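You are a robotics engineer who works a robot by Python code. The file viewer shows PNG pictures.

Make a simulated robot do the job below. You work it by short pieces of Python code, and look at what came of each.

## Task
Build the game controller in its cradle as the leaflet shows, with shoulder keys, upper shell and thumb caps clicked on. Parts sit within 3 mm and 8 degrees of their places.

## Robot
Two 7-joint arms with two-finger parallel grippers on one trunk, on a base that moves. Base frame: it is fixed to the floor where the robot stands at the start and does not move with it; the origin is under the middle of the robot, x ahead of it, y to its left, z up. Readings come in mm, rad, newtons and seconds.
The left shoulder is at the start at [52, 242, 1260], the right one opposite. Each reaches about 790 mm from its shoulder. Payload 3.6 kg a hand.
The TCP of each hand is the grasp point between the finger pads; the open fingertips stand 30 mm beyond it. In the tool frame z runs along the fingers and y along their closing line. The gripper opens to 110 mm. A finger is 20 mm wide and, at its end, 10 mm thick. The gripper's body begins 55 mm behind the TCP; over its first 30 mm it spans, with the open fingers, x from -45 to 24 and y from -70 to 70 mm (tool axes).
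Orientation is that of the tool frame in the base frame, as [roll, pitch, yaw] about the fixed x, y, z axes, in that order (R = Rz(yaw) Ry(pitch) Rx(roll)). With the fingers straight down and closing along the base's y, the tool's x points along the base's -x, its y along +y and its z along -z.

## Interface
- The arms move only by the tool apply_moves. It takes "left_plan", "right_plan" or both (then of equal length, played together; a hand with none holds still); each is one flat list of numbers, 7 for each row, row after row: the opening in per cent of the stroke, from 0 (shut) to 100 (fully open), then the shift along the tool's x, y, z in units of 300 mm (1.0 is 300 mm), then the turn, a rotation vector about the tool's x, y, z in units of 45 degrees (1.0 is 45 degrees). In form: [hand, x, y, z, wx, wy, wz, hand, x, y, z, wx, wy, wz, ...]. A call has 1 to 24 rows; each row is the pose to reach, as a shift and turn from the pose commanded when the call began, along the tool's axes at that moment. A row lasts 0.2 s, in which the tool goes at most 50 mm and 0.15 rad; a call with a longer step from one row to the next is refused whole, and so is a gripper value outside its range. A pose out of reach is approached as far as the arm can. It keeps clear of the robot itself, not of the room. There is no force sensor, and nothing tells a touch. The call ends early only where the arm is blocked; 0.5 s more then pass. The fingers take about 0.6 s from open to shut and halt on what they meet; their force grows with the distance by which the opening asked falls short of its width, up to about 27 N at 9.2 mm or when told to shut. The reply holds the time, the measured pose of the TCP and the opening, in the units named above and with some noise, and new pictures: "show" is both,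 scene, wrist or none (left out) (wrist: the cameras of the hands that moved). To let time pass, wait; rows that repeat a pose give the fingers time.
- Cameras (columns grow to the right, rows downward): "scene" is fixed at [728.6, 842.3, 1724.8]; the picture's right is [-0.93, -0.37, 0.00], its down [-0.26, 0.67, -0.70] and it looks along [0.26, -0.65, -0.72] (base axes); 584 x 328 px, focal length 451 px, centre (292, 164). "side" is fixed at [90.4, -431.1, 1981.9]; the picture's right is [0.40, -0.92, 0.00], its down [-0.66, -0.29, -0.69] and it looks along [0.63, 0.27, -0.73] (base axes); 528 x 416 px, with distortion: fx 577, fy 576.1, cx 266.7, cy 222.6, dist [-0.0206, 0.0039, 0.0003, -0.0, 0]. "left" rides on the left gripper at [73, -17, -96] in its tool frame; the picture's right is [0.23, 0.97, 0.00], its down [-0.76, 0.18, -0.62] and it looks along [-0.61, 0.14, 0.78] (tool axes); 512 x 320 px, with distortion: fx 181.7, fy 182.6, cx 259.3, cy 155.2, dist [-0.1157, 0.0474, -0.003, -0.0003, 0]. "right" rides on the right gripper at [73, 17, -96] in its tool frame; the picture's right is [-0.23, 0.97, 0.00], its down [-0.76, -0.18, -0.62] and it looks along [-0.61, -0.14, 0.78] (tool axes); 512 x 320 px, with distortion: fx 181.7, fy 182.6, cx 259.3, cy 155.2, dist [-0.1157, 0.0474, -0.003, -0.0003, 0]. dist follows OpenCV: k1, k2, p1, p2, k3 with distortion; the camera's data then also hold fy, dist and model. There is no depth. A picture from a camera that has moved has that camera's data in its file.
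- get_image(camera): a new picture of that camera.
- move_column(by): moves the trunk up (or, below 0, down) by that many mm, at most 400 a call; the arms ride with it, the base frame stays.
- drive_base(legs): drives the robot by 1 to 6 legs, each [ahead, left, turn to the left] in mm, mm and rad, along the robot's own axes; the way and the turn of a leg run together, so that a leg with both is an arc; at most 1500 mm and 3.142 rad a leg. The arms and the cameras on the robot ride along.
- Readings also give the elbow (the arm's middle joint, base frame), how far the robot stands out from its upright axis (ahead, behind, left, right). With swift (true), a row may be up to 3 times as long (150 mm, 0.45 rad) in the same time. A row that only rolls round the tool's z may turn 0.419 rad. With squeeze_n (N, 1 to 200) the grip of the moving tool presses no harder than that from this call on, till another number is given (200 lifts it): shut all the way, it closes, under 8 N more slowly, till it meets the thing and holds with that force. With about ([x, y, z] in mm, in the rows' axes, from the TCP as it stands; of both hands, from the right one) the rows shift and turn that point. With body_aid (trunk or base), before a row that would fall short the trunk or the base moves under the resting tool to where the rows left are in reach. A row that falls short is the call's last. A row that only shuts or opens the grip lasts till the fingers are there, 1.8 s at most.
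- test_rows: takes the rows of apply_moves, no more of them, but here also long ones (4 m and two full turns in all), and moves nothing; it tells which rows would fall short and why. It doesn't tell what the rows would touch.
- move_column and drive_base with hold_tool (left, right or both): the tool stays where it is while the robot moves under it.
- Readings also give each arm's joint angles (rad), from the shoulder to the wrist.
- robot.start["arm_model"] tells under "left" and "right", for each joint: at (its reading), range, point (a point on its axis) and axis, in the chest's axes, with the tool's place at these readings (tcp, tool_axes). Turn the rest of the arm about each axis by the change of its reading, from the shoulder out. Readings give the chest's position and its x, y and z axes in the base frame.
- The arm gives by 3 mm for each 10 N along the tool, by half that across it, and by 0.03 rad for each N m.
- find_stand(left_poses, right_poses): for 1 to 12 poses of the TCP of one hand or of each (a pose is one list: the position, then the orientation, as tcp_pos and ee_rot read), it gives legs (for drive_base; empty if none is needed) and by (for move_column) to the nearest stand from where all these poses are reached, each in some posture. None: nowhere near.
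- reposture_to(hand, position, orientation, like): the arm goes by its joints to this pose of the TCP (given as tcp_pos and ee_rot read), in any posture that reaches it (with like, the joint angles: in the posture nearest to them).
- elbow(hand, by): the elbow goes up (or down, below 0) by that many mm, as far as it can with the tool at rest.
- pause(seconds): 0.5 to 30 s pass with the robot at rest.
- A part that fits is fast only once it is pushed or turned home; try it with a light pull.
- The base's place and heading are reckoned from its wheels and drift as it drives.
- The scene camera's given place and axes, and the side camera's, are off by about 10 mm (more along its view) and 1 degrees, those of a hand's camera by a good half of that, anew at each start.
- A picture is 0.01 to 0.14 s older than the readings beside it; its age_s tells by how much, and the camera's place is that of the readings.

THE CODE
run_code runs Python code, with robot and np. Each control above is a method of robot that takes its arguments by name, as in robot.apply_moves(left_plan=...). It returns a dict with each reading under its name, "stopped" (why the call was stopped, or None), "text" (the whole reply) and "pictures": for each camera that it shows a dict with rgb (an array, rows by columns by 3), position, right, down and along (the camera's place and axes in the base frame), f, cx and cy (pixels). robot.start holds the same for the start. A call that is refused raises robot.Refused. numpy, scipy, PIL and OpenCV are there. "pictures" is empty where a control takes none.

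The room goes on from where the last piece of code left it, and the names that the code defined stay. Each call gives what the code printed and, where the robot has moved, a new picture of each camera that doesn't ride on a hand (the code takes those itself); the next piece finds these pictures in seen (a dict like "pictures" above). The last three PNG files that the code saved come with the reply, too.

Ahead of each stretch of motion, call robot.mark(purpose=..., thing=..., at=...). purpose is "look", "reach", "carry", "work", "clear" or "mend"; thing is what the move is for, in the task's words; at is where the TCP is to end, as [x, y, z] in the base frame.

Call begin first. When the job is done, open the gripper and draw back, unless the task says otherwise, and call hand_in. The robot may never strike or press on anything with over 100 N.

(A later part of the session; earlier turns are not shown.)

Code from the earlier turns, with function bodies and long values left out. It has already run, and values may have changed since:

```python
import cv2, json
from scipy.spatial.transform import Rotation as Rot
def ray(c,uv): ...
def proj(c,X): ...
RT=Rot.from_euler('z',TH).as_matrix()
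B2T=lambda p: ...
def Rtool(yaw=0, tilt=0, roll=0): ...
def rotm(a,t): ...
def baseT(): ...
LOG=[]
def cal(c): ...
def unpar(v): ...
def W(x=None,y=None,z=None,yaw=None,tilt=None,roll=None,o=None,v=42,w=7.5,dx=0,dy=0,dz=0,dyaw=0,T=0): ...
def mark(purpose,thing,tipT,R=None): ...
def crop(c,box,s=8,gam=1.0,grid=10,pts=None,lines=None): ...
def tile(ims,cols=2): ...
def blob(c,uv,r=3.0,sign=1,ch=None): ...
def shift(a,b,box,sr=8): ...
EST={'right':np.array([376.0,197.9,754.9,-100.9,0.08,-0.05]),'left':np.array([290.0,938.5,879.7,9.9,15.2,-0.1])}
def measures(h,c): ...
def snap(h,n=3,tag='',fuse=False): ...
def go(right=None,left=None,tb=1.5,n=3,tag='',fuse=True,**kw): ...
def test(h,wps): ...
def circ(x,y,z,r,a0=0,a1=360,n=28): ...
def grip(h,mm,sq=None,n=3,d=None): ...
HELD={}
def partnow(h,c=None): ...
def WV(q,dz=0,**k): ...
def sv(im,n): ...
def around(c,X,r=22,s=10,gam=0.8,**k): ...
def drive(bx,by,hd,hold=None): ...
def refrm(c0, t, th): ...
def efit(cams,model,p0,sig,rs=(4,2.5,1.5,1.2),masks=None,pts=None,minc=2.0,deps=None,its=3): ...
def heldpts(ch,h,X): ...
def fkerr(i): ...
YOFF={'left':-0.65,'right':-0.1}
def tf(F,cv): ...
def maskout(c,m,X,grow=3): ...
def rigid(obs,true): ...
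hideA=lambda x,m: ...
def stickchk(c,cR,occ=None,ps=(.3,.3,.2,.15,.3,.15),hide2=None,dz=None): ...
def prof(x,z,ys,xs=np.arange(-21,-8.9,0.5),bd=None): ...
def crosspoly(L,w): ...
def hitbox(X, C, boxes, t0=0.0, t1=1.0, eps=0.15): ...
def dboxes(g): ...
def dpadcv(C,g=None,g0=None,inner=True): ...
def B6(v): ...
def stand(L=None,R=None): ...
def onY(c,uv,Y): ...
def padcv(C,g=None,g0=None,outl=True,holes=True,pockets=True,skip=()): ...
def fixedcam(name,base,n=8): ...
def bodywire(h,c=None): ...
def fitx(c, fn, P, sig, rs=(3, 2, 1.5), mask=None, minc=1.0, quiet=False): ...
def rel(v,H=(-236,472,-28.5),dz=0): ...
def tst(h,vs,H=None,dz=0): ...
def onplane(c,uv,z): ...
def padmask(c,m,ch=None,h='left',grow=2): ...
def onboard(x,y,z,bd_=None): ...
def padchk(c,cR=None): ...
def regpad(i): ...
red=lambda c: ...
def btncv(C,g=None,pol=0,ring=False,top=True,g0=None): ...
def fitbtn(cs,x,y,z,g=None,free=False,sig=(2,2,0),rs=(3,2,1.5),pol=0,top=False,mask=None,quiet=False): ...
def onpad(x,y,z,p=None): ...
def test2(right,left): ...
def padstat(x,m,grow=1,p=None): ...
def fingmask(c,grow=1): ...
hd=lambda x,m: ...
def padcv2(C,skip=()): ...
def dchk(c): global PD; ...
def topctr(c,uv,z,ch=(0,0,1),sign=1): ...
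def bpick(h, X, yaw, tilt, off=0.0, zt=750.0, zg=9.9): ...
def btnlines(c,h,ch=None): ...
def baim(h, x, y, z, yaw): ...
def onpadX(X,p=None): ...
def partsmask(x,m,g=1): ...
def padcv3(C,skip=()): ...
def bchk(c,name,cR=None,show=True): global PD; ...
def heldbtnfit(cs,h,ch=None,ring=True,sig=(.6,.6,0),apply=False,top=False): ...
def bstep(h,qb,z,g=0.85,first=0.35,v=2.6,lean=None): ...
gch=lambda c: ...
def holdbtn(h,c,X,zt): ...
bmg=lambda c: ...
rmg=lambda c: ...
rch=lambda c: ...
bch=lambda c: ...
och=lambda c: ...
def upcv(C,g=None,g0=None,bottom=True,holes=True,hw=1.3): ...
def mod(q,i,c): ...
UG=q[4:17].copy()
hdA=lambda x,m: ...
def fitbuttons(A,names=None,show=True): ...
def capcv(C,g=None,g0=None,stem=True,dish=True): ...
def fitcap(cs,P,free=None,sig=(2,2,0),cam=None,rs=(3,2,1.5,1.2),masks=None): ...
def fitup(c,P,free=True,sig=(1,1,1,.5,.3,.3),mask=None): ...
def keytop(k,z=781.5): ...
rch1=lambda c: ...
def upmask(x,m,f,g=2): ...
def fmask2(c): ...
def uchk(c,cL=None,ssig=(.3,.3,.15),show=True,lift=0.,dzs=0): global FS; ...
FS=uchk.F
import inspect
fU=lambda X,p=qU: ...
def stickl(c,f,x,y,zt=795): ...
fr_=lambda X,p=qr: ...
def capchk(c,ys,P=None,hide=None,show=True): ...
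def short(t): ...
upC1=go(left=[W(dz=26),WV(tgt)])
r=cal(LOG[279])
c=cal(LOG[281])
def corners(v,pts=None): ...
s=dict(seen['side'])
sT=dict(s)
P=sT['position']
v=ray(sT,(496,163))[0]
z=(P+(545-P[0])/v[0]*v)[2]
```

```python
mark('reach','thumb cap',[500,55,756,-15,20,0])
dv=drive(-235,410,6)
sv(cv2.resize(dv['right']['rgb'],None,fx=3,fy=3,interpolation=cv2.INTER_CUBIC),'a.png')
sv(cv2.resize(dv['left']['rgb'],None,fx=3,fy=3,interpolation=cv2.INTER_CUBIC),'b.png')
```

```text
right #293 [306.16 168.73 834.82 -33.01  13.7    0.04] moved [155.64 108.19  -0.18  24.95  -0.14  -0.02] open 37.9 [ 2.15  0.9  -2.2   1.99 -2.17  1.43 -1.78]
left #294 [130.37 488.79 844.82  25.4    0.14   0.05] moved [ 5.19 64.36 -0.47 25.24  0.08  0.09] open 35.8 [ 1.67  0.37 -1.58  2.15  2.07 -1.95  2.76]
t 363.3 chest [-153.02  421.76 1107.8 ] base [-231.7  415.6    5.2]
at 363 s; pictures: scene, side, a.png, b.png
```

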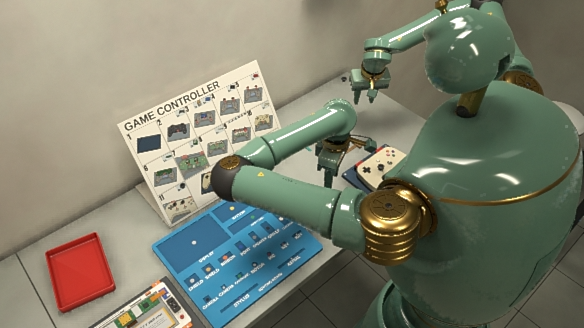

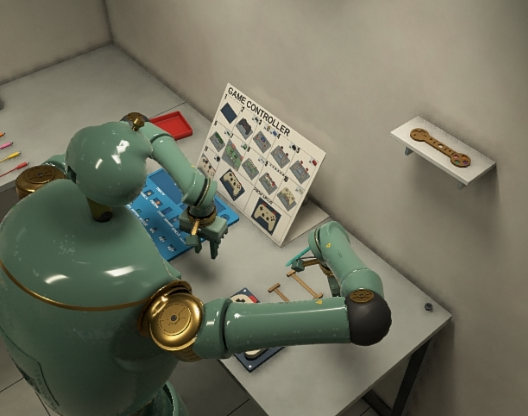

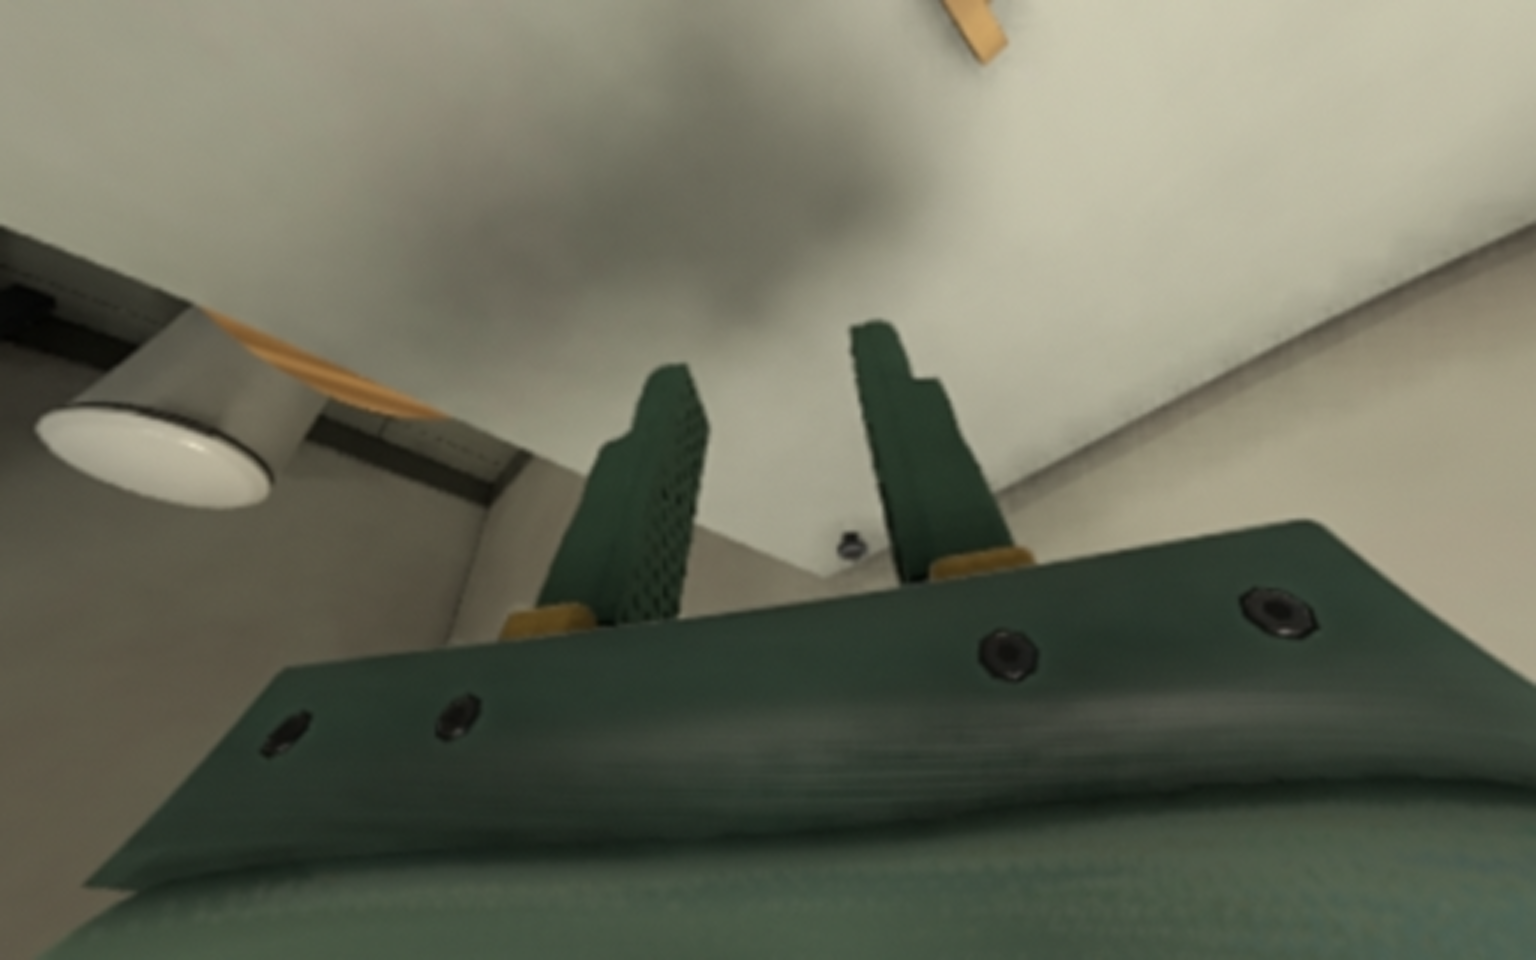

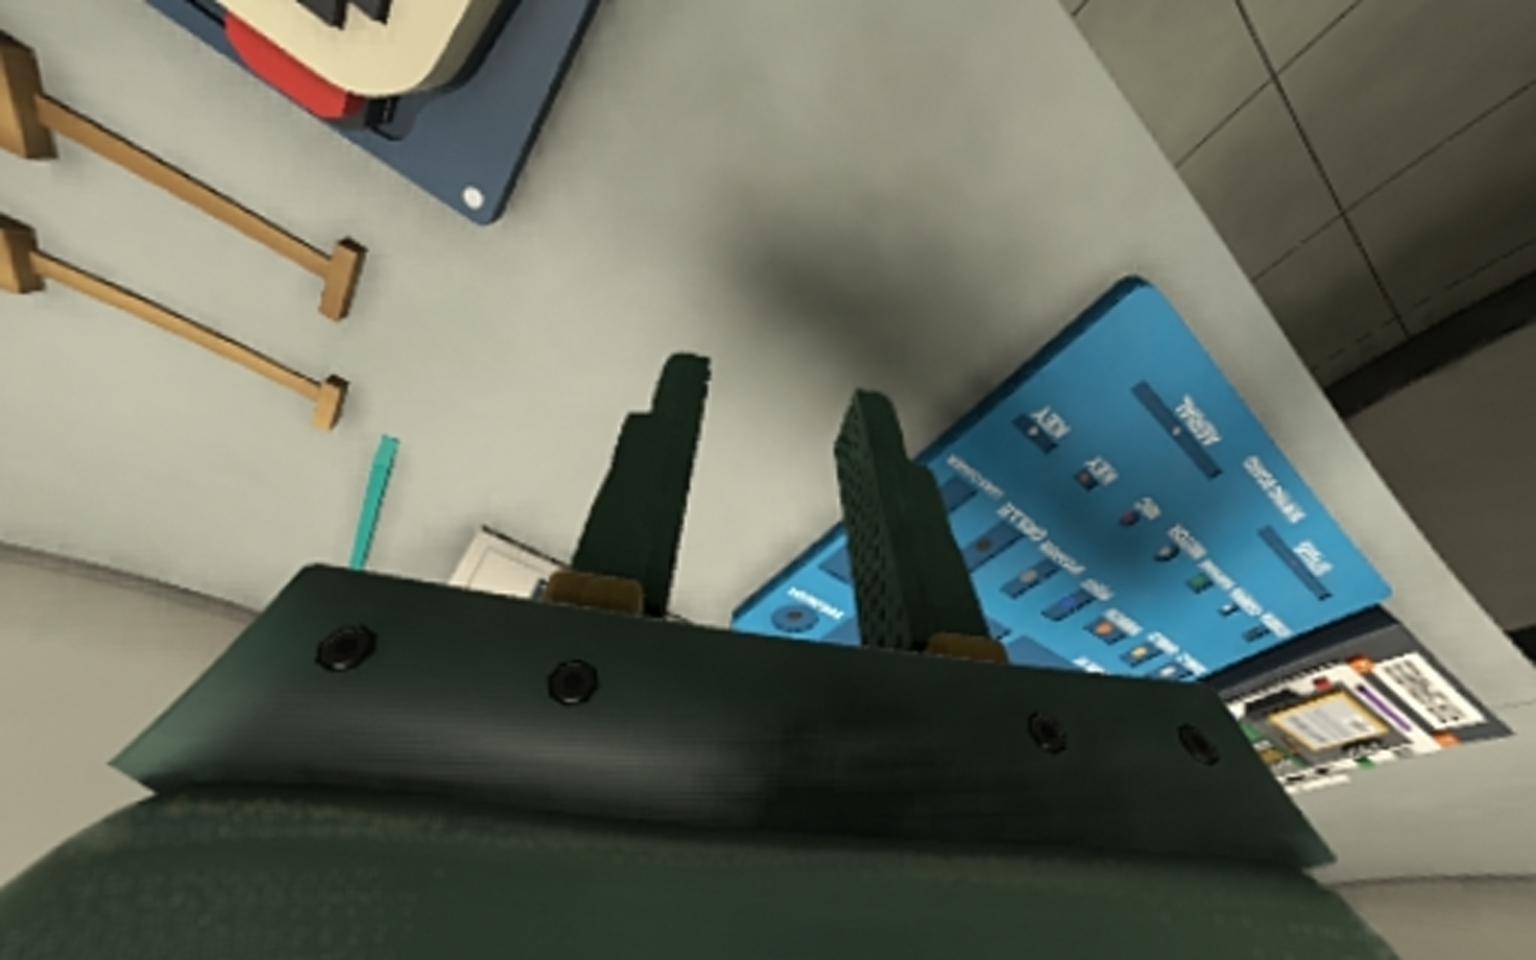

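```python
a=upC1; b=dv['left']
# landmarks picked in the new picture, looked up in the picture from before the drive
LM=[((157.3,65.3),762.4,2.5),((392,143.5),755,1.5),((344,144),755,1.5),((264.6,205.4),755,2.0),((362,159),755,1.5)]
obs=[];tru=[];ims=[]
for uv,z,r_ in LM:
    u=blob(b,uv,r_,1,ch=[1,0,0]); X=np.ravel(onplane(b,[u],z)); u0=proj(a,[X])[0]; print(np.round(u,1),X,np.round(u0,1))
    ims+= [crop(b,(u[0]-14,u[1]-14,u[0]+14,u[1]+14),8,0.8,pts=[u]),crop(a,(u0[0]-14,u0[1]-14,u0[0]+14,u0[1]+14),8,0.8,pts=[u0])]
sv(tile(ims,4),'a.png')
c=dv['right']; print('cap',onplane(c,[[283.5,182.5]],761),'foot',onplane(c,[[283.3,177.5]],750),'corner',onplane(c,[[275,192.5]],750),'edge',onplane(c,[[511,75],[400,130],[335,163]],750))
sv(crop(c,(255,160,315,205),16,0.7),'b.png')
```

```text
[157.2  65.4] [169.72 382.45 762.4 ] [218.1 122.6]
[391.6 143.3] [ 61.96 687.75 755.  ] [476.7  95. ]
[344.1 143.2] [108.46 629.32 755.  ] [407.9 119.2]
[264.7 207. ] [295.19 634.75 755.  ] [343.  203.7]
[360.9 158.6] [108.46 675.77 755.  ] [434.4 126.3]
cap [495.03  48.66 761.  ] foot [495.43  49.68 750.  ] corner [531.31  -4.66 750.  ] edge [531.39 367.07 750.  ]
at 363 s; pictures: a.png, b.png
```

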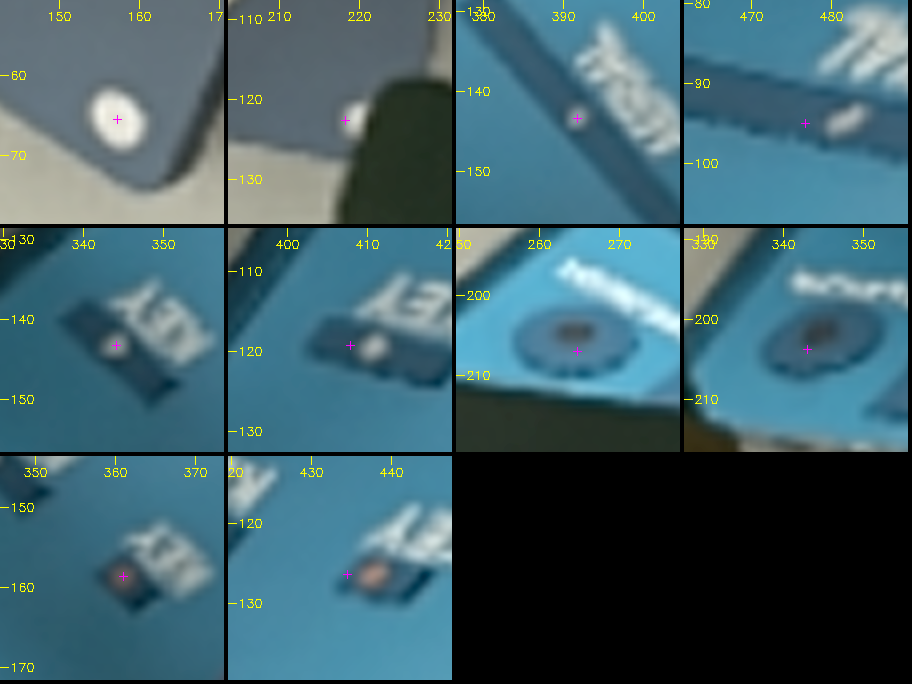

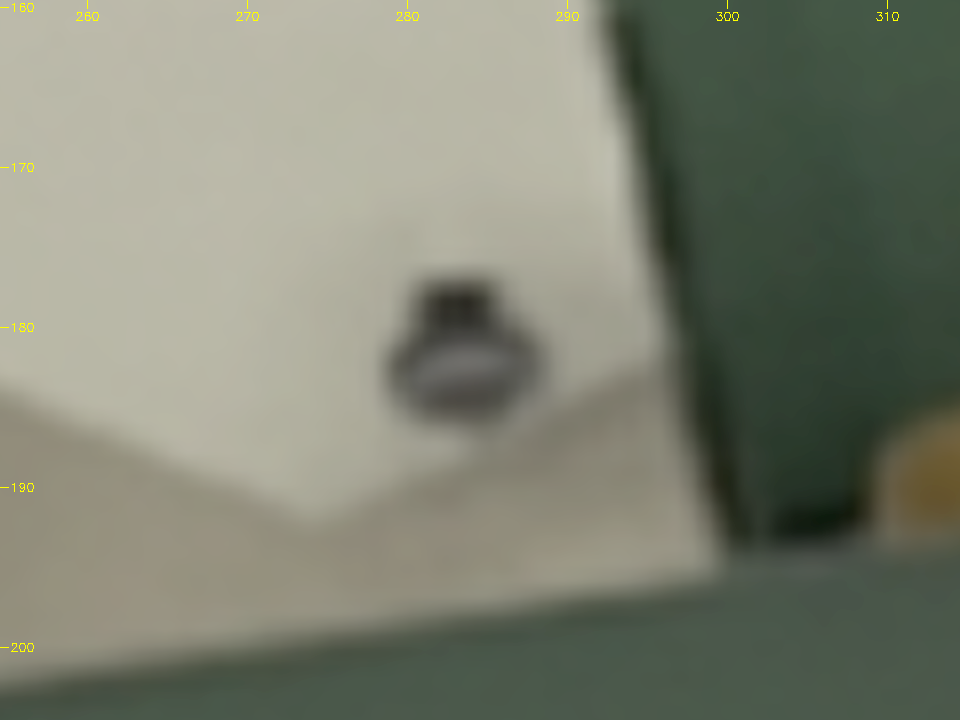

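```python
PAIR=[((391.6,143.3),(481.6,94.7),755),((344.1,143.2),(410.7,119.4),755),((360.9,158.6),(437.7,126.4),755),((264.4,204.6),(344.8,201.8),755),((157.2,65.4),(220.6,122.8),762.4)]
obs=[np.ravel(onplane(b,[u],z)) for u,v,z in PAIR]; tru=[np.ravel(onplane(a,[v],z)) for u,v,z in PAIR]
print(np.round(np.array(tru)-obs,1))
c0,t,th=rigid(obs,tru)
c=dv['right']; qa=fitcap([c],[495.2,49.2,750],sig=(2,2,0))
refrm(c0,t,th)
Rz=rotm([0,0,1],np.radians(th))[:2,:2]; CA=np.r_[Rz@(qa[:2]-c0)+c0+t,750]; print('CA',CA,EST,baseT())
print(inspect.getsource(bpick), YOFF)
```

```text
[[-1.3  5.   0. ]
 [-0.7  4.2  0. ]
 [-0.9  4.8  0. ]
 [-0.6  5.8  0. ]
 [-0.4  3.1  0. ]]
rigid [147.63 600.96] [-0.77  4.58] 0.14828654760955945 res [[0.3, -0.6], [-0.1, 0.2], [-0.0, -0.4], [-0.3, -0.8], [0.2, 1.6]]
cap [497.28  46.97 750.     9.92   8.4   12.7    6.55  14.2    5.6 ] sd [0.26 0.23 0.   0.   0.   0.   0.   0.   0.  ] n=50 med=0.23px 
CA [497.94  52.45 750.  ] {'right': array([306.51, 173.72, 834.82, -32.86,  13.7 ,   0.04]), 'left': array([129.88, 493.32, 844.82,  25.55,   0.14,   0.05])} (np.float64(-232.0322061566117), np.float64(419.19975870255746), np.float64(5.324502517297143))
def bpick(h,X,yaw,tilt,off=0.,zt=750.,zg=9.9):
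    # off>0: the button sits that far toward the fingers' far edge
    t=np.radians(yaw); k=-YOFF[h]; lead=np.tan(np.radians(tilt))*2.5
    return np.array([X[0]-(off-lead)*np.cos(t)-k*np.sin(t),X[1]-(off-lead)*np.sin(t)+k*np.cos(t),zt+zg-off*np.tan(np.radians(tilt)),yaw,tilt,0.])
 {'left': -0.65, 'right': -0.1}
at 363 s; pictures: none, as the robot has not moved
```

```python
def cpick(X,yaw=-13,tilt=20,d=4.8,zt=750.):
    R=Rtool(yaw,tilt,0); p=np.array([X[0],X[1],zt+10.5])+d*R[:,2]+0.1*R[:,1]
    return np.r_[p,yaw,tilt,0]
def back(v,d): v=np.array(v,float).copy(); v[:3]-=d*Rtool(*v[3:6])[:,2]; return v
pk=cpick(CA); print(pk,back(pk,30),corners(pk)[:,0].max())
r=test('right',[WV(back(pk,32)),WV(pk)])
if 'every row' in r['text'] and 'short' not in r['text']:
    mark('reach','thumb cap',pk)
    hovA=go(right=[WV(back(pk,32),o=36)])
    c=hovA; qa=fitcap([c],CA,sig=(3,3,0))
    sv(around(c,qa[:3]+[0,0,8],r=40,s=10,gam=0.6,lines=efit.lines[0]),'a.png'); sv(cv2.resize(c['rgb'],None,fx=3,fy=3,interpolation=cv2.INTER_CUBIC),'b.png')
```

```text
[499.56  52.18 755.99 -13.    20.     0.  ] [489.56  54.49 784.18 -13.    20.     0.  ] 528.1828815261609
right 8 every row is in reach
right #295 t=365.7 rows=7 est [489.83  55.69 786.84 -13.16  19.94  -0.09] meas-pred [ 1.4   1.56  1.17 -0.23 -0.09 -0.13] open 36.5 q [ 1.84  0.76 -2.08  1.04 -1.8   1.04 -2.75] chz 1107.8
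cap [498.87  52.55 750.     9.92   8.4   12.7    6.55  14.2    5.6 ] sd [0.09 0.08 0.   0.   0.   0.   0.   0.   0.  ] n=54 med=0.28px
at 366 s; pictures: scene, side, a.png, b.png
```

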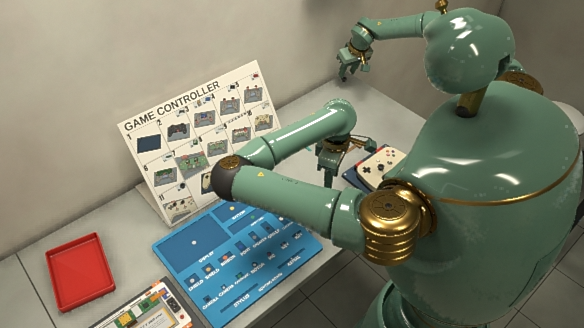

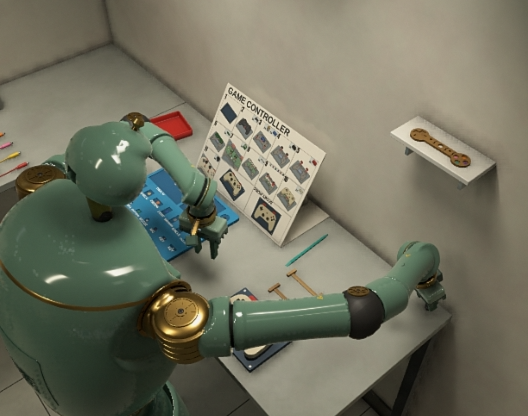

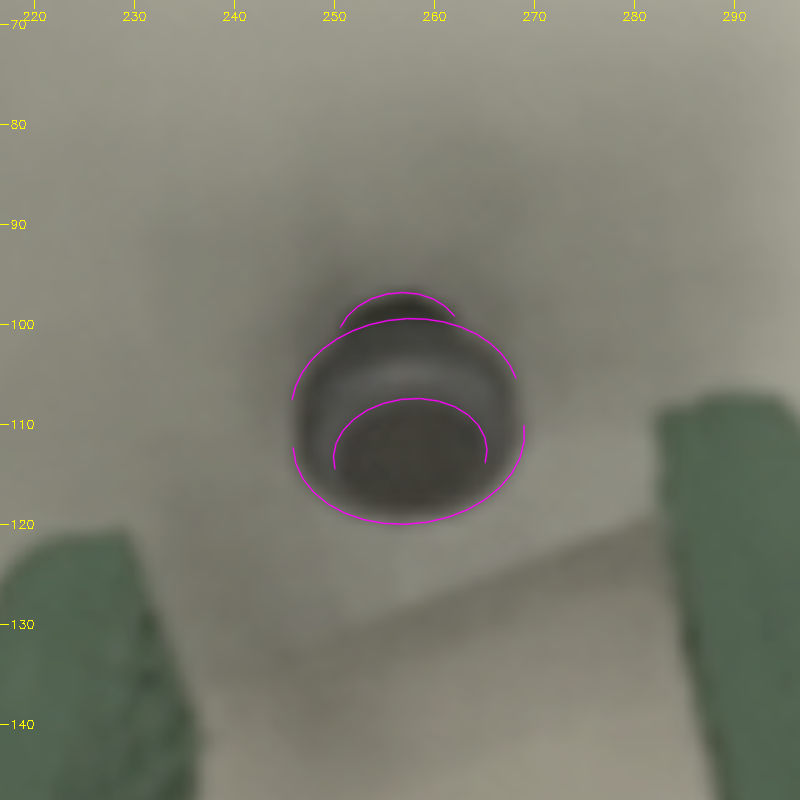

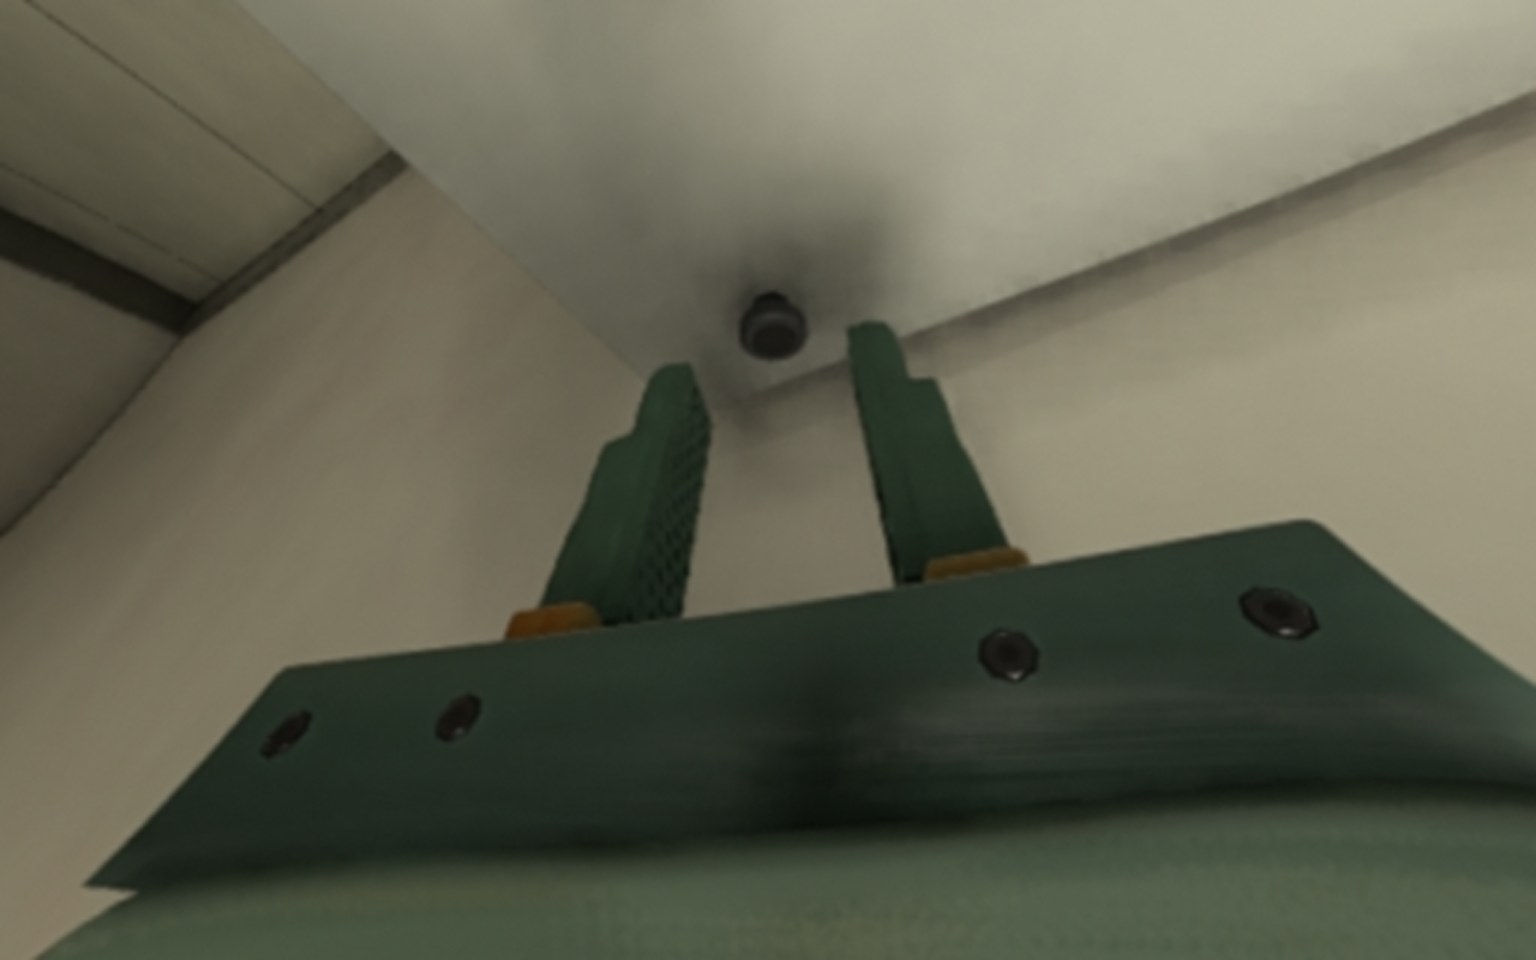

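```python
CA=np.r_[qa[:2],750]; pk=cpick(CA); 
def zread(h,c,n=30):
    x=snap(h,n); return x
atA=go(right=[WV(back(pk,8),v=24),WV(pk,v=8,o=33)],n=20)
c=atA; print('pose by readings',np.round(c['pred']+c['dev'],2))
qa=fitcap([c],CA,sig=(2,2,0))
print('in tool',c['R'].T@(qa[:3]+[0,0,10.5]-c['p'])-[0,0,30])
sv(around(c,qa[:3]+[0,0,8],r=40,s=10,gam=0.6,lines=efit.lines[0]),'a.png')
```

```text
right #296 t=366.9 rows=4 est [500.68  53.02 756.05 -12.98  19.96  -0.01] meas-pred [ 0.46  1.78  0.14  0.04 -0.09 -0.03] open 33.3 q [ 1.74  0.69 -2.04  0.88 -1.74  0.99 -2.83] chz 1107.8
pose by readings [500.95  54.06 756.13 -12.96  19.91  -0.03]
cap [499.09  53.03 750.     9.92   8.4   12.7    6.55  14.2    5.6 ] sd [0.08 0.08 0.   0.   0.   0.   0.   0.   0.  ] n=51 med=0.25px 
in tool [-0.06 -0.34 -4.72]
at 367 s; pictures: scene, side, a.png
```

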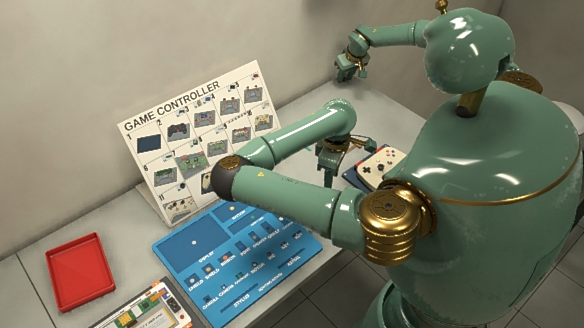

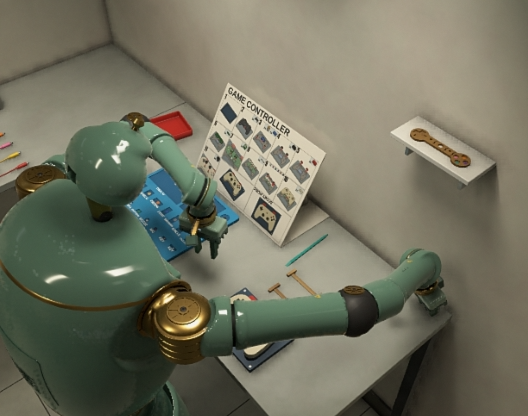

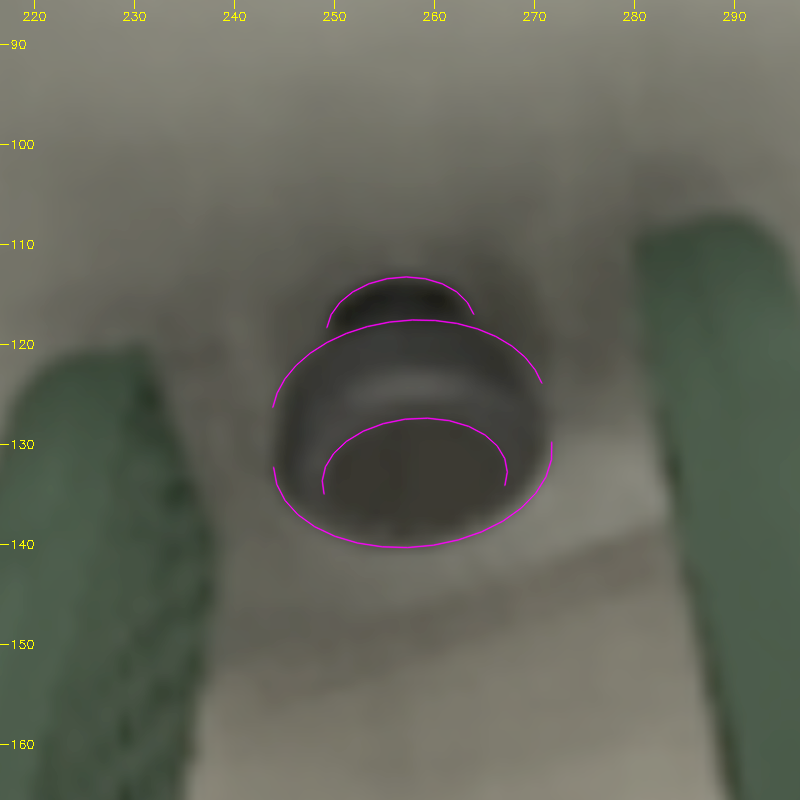

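```python
gA0=grip('right',0,sq=7,n=10)
q1=fitcap([gA0],qa[:3],sig=(1,1,0)); print(shift(atA,gA0,(246,112,270,141),4))
sv(around(gA0,qa[:3]+[0,0,8],r=30,s=14,gam=0.6,lines=efit.lines[0]),'a.png')
```

```text
right #297 t=368.3 grip -> 19.3 meas-pred [-0.54  1.29  1.41  0.07  0.21  0.06]
cap [499.59  53.25 750.     9.92   8.4   12.7    6.55  14.2    5.6 ] sd [0.09 0.12 0.   0.   0.   0.   0.   0.   0.  ] n=36 med=0.15px 
(array([0.78, 0.37], dtype=float32), 0.9194607734680176)
at 368 s; pictures: scene, side, a.png
```

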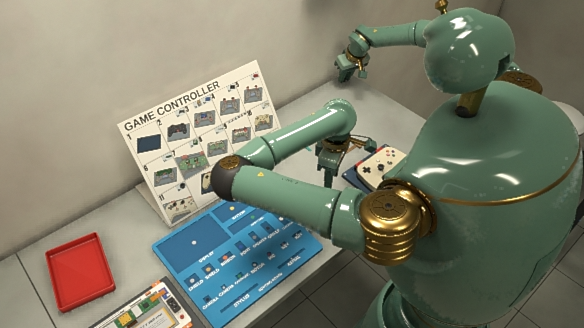

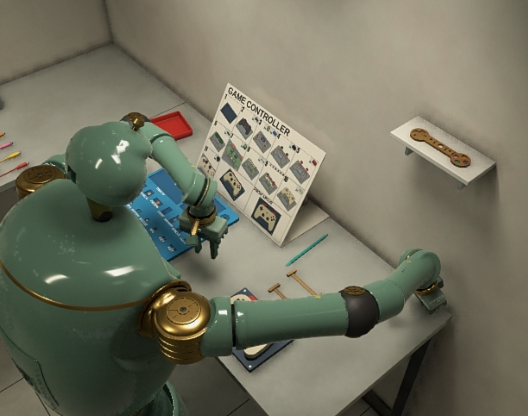

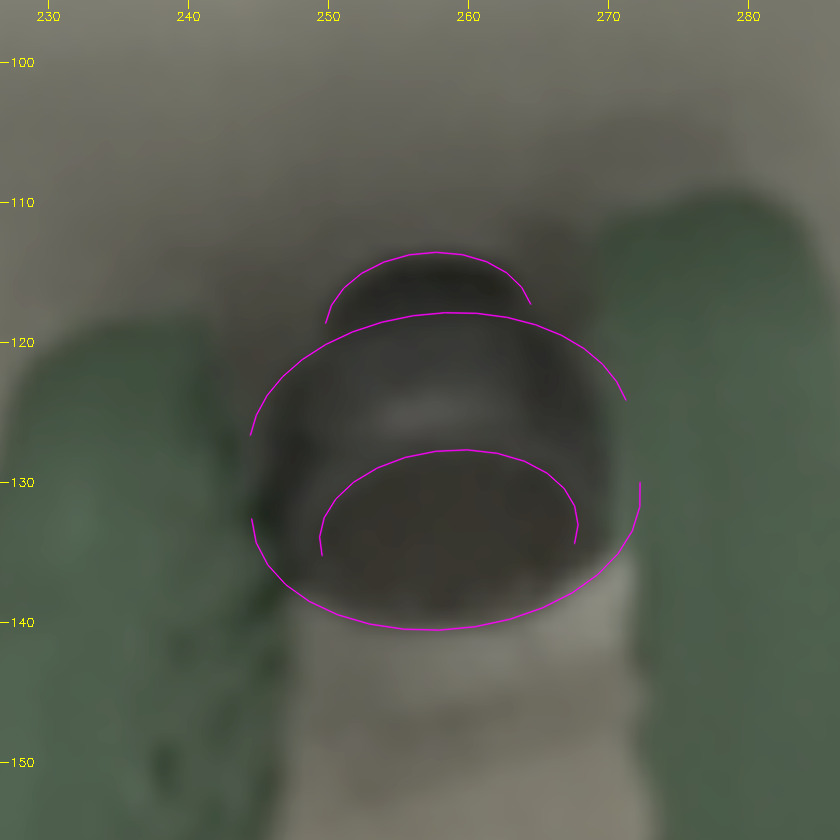

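```python
print(fkerr(295),fkerr(296),fkerr(297))
gA=grip('right',0,sq=27,n=30)
print(fkerr(gA['id']))
q1=fitcap([gA],q1[:3],sig=(1,1,0)); print(shift(gA0,gA,(248,112,268,141),4))
for box in[(330,60,420,130),(420,30,500,90),(130,40,200,120),(20,60,110,125)]: print(box,shift(atA,gA0,box,4),shift(atA,gA,box,4))
sv(tile([crop(x,(0,0,512,220),3,0.7) for x in(atA,gA)],1),'a.png')
```

```text
[ 0.35  1.14  2.37 -0.38 -0.03 -0.17] [-0.3   0.84  1.69  0.02 -0.1  -0.17] [-1.2   0.73  1.71 -0.05  0.23 -0.05]
right #298 t=369.1 grip -> 18.7 meas-pred [-0.54  0.92  1.16  0.07  0.12  0.05]
[-0.97  1.63  1.27 -0.02  0.19  0.04]
cap [499.63  53.32 750.     9.92   8.4   12.7    6.55  14.2    5.6 ] sd [0.09 0.13 0.   0.   0.   0.   0.   0.   0.  ] n=35 med=0.13px 
(array([0.11, 0.05], dtype=float32), 0.9950053691864014)
(330, 60, 420, 130) (array([-0.84,  0.05], dtype=float32), 0.9985852241516113) (array([-0.08, -0.01], dtype=float32), 0.9990345239639282)
(420, 30, 500, 90) (array([-1.11, -0.04], dtype=float32), 0.998947024345398) (array([-0.2 , -0.07], dtype=float32), 0.9994844198226929)
(130, 40, 200, 120) (array([-1.44,  0.14], dtype=float32), 0.9933348894119263) (array([-1.11, -0.05], dtype=float32), 0.9940513372421265)
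(20, 60, 110, 125) (array([-1.4 , -0.22], dtype=float32), 0.995394229888916) (array([-1.07, -0.15], dtype=float32), 0.9964255690574646)
at 369 s; pictures: scene, side, a.png
```

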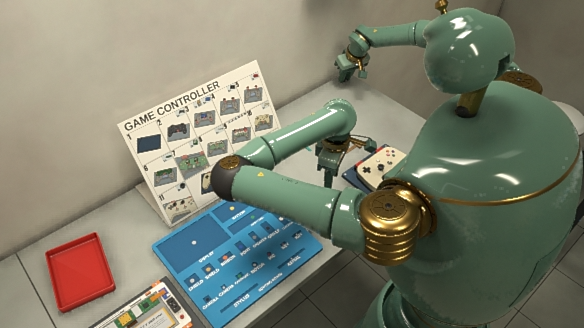

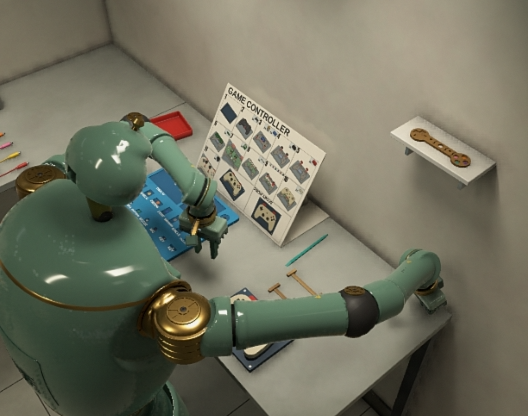

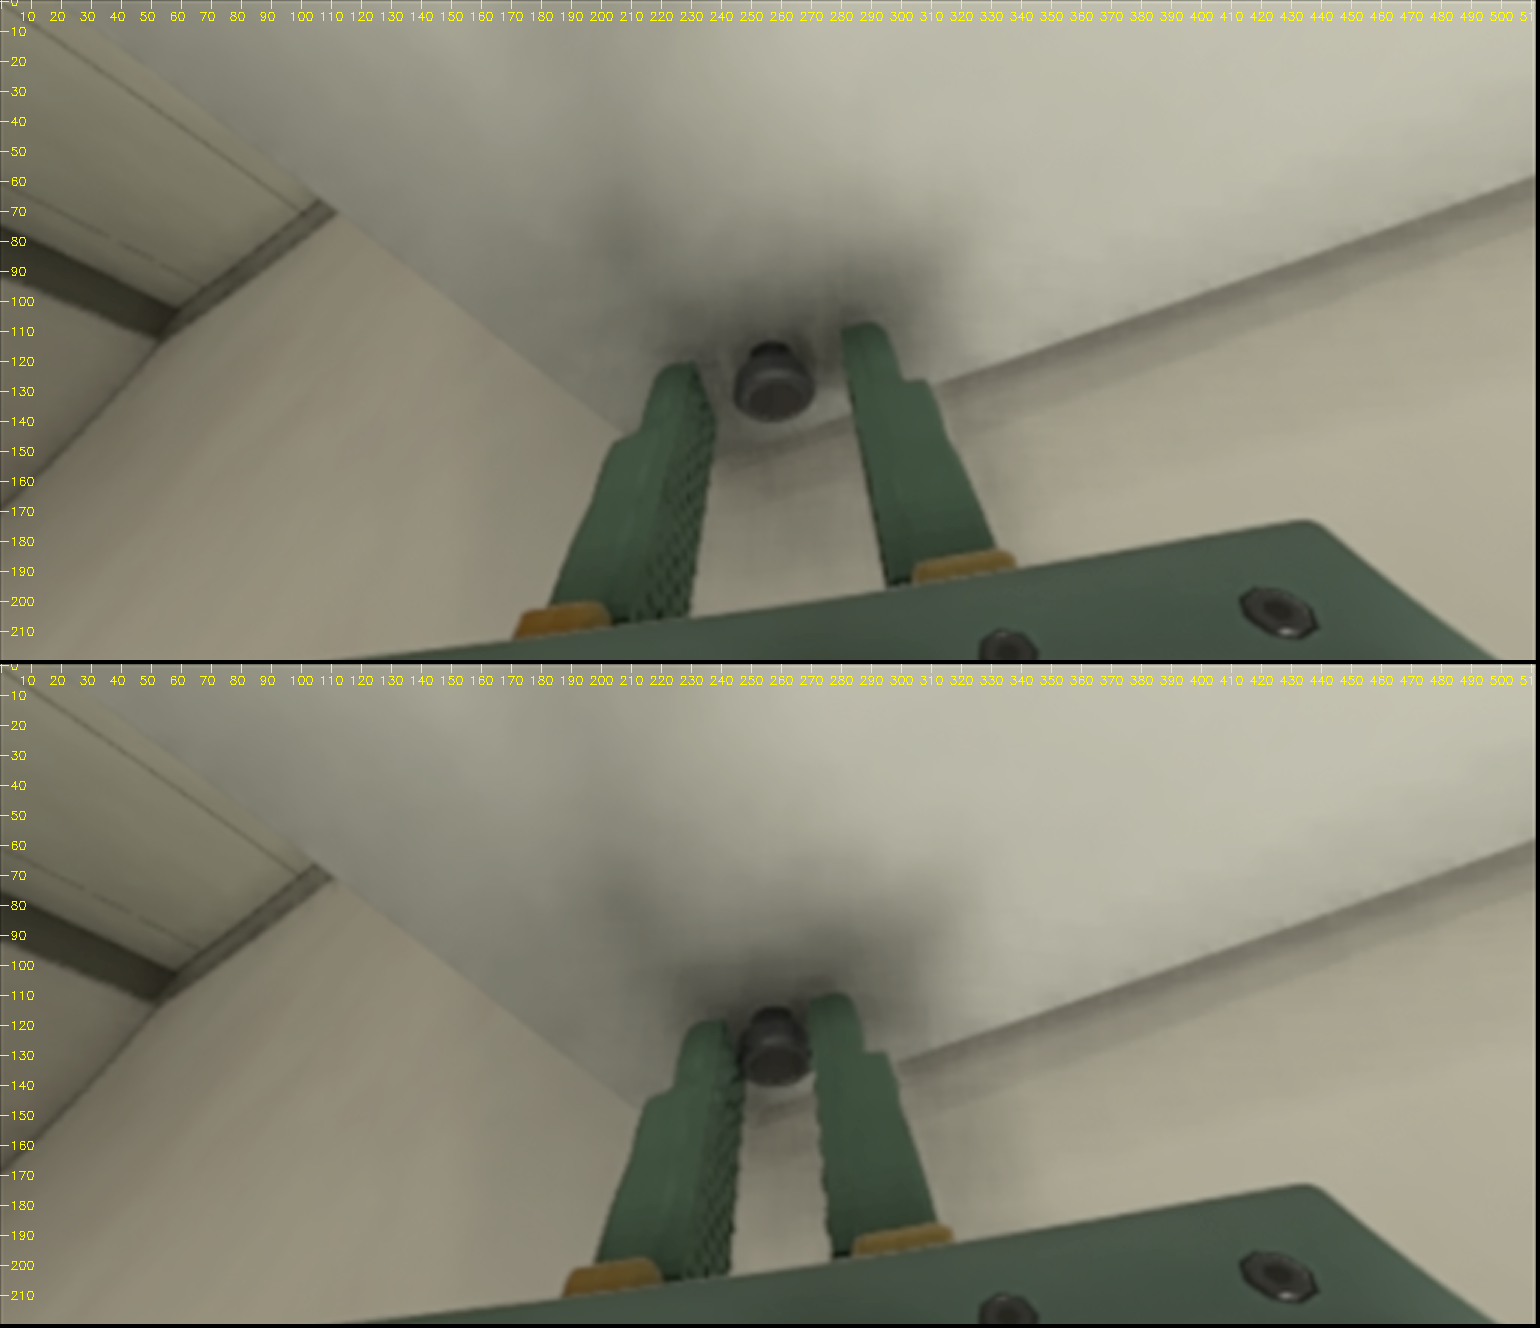

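```python
D=[]
for i in range(16):
    x=snap('right',1); D.append(measures('right',x)[0]-EST['right']); LOG.pop()
D=np.array(D); print(D.mean(0),D.std(0)); print(D[:5])
```

```text
[-0.87  0.74  0.74  0.07  0.1   0.06] [0. 0. 0. 0. 0. 0.]
[[-0.87  0.74  0.74  0.07  0.1   0.06]
 [-0.87  0.74  0.74  0.07  0.1   0.06]
 [-0.87  0.74  0.74  0.07  0.1   0.06]
 [-0.87  0.74  0.74  0.07  0.1   0.06]
 [-0.87  0.74  0.74  0.07  0.1   0.06]]
at 369 s; pictures: none, as the robot has not moved
```

```python
q2=fitcap([gA],np.r_[q1[:2]+0.85*np.array([0.97,-0.22]),749.2],sig=(1,1,0))
c=gA; o=c['R'].T@(q2[:3]-c['p']); HELD['right']=(o,c['R'].T); print(o-[0,0,30])
SH2=FS([[-14.85+0.35,-20+0.3,0]])[0]; SH2[:2]+=[0.3,-0.3]
hv=baim('right',SH2[0]-1.2,SH2[1],811,-90); print(SH2,hv)
wps=[WV(back(EST['right'],26),v=20),W(440,85,822,-24),W(190,240,832,-80),WV(hv,dz=6),WV(hv,v=12)]
r=test('right',wps+[WV(hv,dz=-30)])
if 'every row' in r['text'] and 'short' not in r['text']:
    mark('carry','thumb cap',hv-[0,0,22,0,0,0])
    hovC2=go(right=wps)
    print(shift(gA,hovC2,(250,122,268,139),4))
    sv(cv2.resize(hovC2['rgb'],None,fx=3,fy=3,interpolation=cv2.INTER_CUBIC),'a.png')
```

```text
cap [500.41  52.93 749.2    9.92   8.4   12.7    6.55  14.2    5.6 ] sd [0.1  0.13 0.   0.   0.   0.   0.   0.   0.  ] n=38 med=0.22px 
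[ 2.57 -0.15  6.35]
[102.28 276.07   0.  ] [101.23 275.82 817.85 -90.    19.96  -0.01]
right 16 every row is in reach
right #299 t=372.4 rows=15 est [ 99.36 274.46 817.63 -89.9   19.8    0.2 ] meas-pred [-2.18 -1.59 -0.25  0.11 -0.18  0.24] open 18.7 q [ 1.88  0.51 -1.95  2.4  -2.29  1.96 -0.23] chz 1105.0
(array([ 0.33, -0.15], dtype=float32), 0.7004432678222656)
at 372 s; pictures: scene, side, a.png
```

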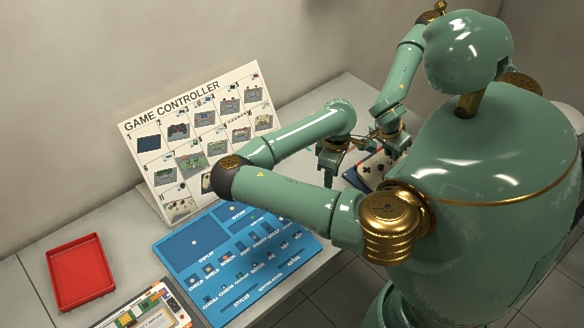

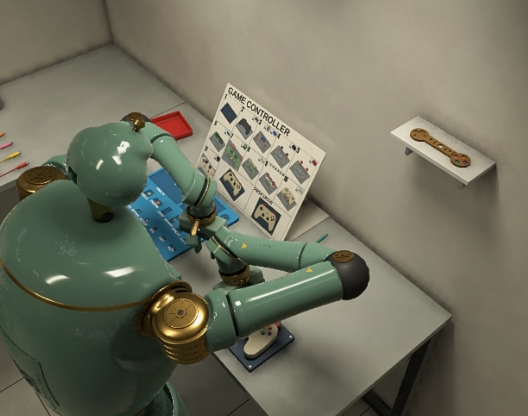

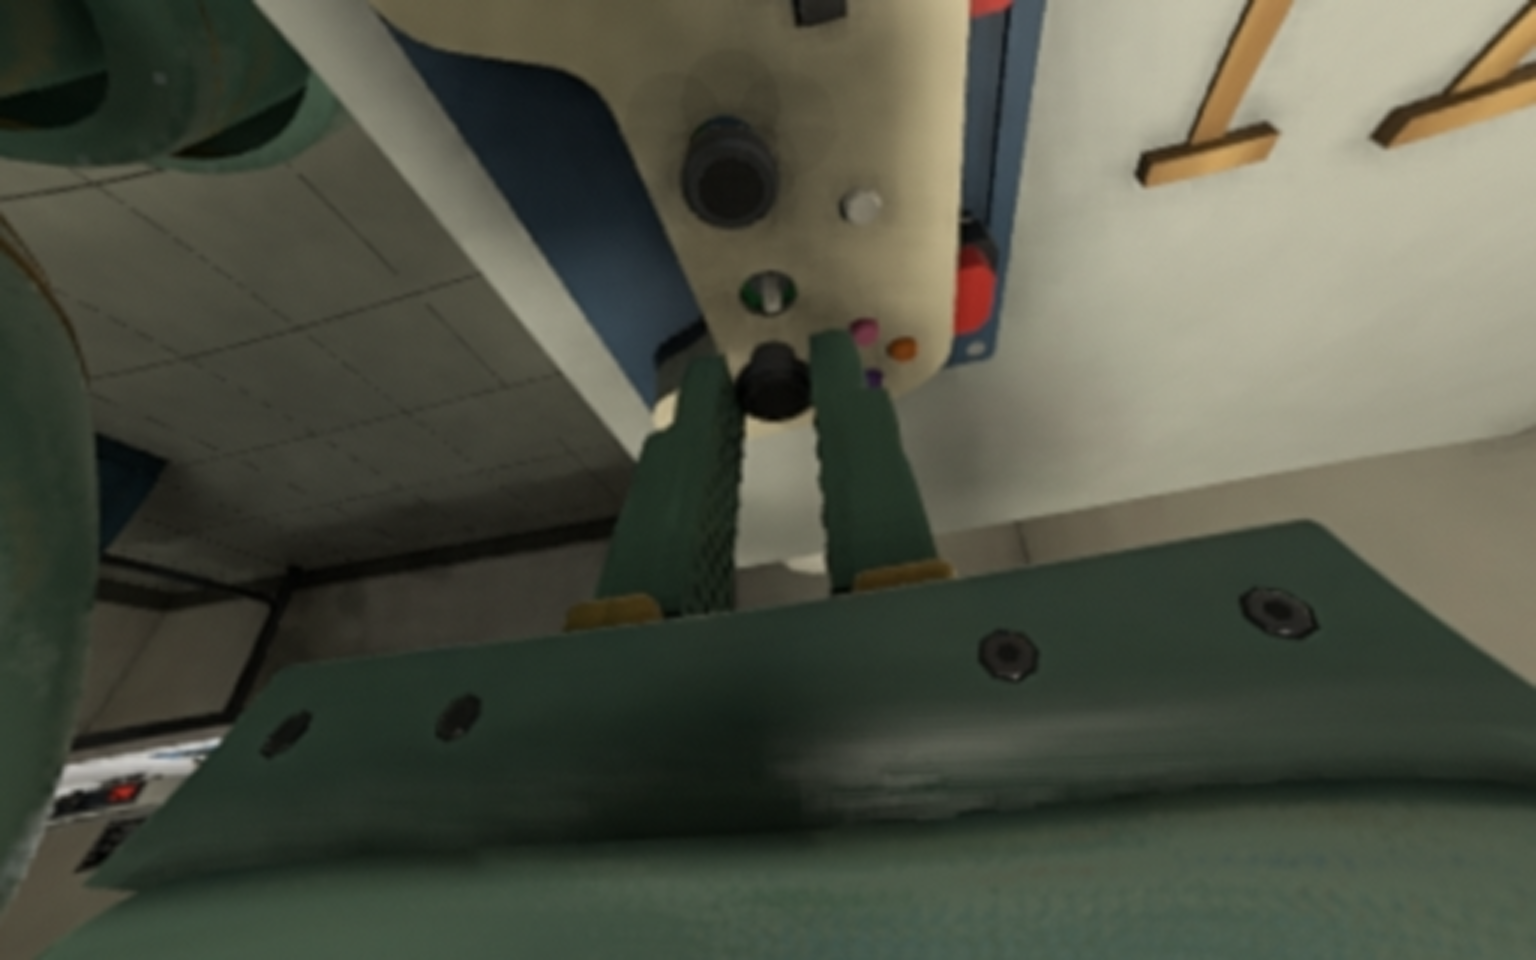

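```python
def capchk2(c,P,sig=(2,2,2,.5,.2,.2),show=True):
    h='right'; m=fmask2(c); P=np.array(P,float)
    f0=lambda X,p=P:np.array(X)@Rot.from_euler('ZYX',p[3:6],degrees=True).as_matrix().T+p[:3]
    m=maskout(c,m,heldpts(c,h,np.r_[circ(0,0,8,10.5),circ(0,0,14,10.5),circ(0,0,0,6)]),1)
    m=maskout(c,m,f0(np.r_[circ(-14.7,20,25,11),circ(-14.7,20,31.5,11),circ(-14.7,20,17,7.7)]),2)
    m=maskout(c,m,f0(np.r_[circ(-14.7,-20,20,2.5),circ(-14.7,-20,24,2.5)]),0)
    def gg(b): g=UG.copy(); g[1]+=b; g[2:7]-=b; return g
    PR=lambda p:(lambda X:np.array(X)@Rot.from_euler('ZYX',p[3:6],degrees=True).as_matrix().T+p[:3]); C=Rot.from_euler('ZYX',P[3:6],degrees=True).as_matrix().T@(c['position']-P[:3])
    def cv(b):
        v=upcv(C,gg(b),bottom=False); return [v[0],v[6],v[7]]+[(x[0],x[1],x[2]*0.3) for x in v[1:6]]
    q=efit([c],lambda q,i,c:(c,tf(PR(q),cv(q[6]))),np.r_[P,-0.3],np.r_[sig,.1],rs=(3,2,1.5,1.2),masks=[m]); print('upper',q,'sd',efit.sd,efit.info); L=efit.lines[0]
    f=PR(q); capchk2.f=f; capchk2.q=q
    S=f([[-14.99+0.35,-20.0,16.7]])[0]; cp=partnow(h,c)[0]; print('shaft@top',S,'cap foot',cp,'cap-shaft',cp-S)
    L=L+[(proj(c,f(circ(-14.64,-20,z,2.3))),1) for z in(23,)]+[(proj(c,heldpts(c,h,circ(0,0,0,5.6))),2)]
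    capchk2.im=crop(c,(190,10,340,150),8,0.6,lines=L); return cp-S
c=hovC2
e=capchk2(c,[116.2,296.3,773,0.3,0,0])
sv(capchk2.im,'a.png')
qB=fitcap([c],capchk2.f([[-14.64,20,17]])[0],sig=(1,1,2)); LB=efit.lines[0]; print('cap B rel shell',qB[:3]-capchk2.f([[-14.64,20,16.7]])[0])
qB=fitcap([c],capchk2.f([[-14.64,20,17]])[0],sig=(1,1,0)); LB=efit.lines[0]; print('cap B rel shell',qB[:3]-capchk2.f([[-14.64,20,16.7]])[0])
qA=fitcap([c],partnow('right',c)[0],sig=(1,1,0)); print('cap A',qA[:3]-partnow('right',c)[0])
sv(crop(c,(215,30,295,150),11,0.45,lines=LB+efit.lines[0]),'b.png')
```

```text
upper [114.99 297.29 773.09   0.32   0.03   0.25  -0.1 ] sd [0.03 0.12 0.15 0.05 0.16 0.1  0.04] n=163 med=0.12px
shaft@top [100.48 277.13 789.71] cap foot [ 99.24 274.72 810.78] cap-shaft [-1.24 -2.41 21.08]
cap [100.56 316.11 788.63   9.92   8.4   12.7    6.55  14.2    5.6 ] sd [0.08 0.26 0.43 0.   0.   0.   0.   0.   0.  ] n=46 med=0.15px 
cap B rel shell [ 0.31 -1.02 -1.25]
cap [100.84 317.06 790.18   9.92   8.4   12.7    6.55  14.2    5.6 ] sd [0.06 0.07 0.   0.   0.   0.   0.   0.   0.  ] n=45 med=0.25px 
cap B rel shell [ 0.59 -0.07  0.3 ]
cap [ 99.32 275.01 810.78   9.92   8.4   12.7    6.55  14.2    5.6 ] sd [0.09 0.08 0.   0.   0.   0.   0.   0.   0.  ] n=31 med=0.09px 
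cap A [0.08 0.28 0.  ]
at 372 s; pictures: a.png, b.png
```

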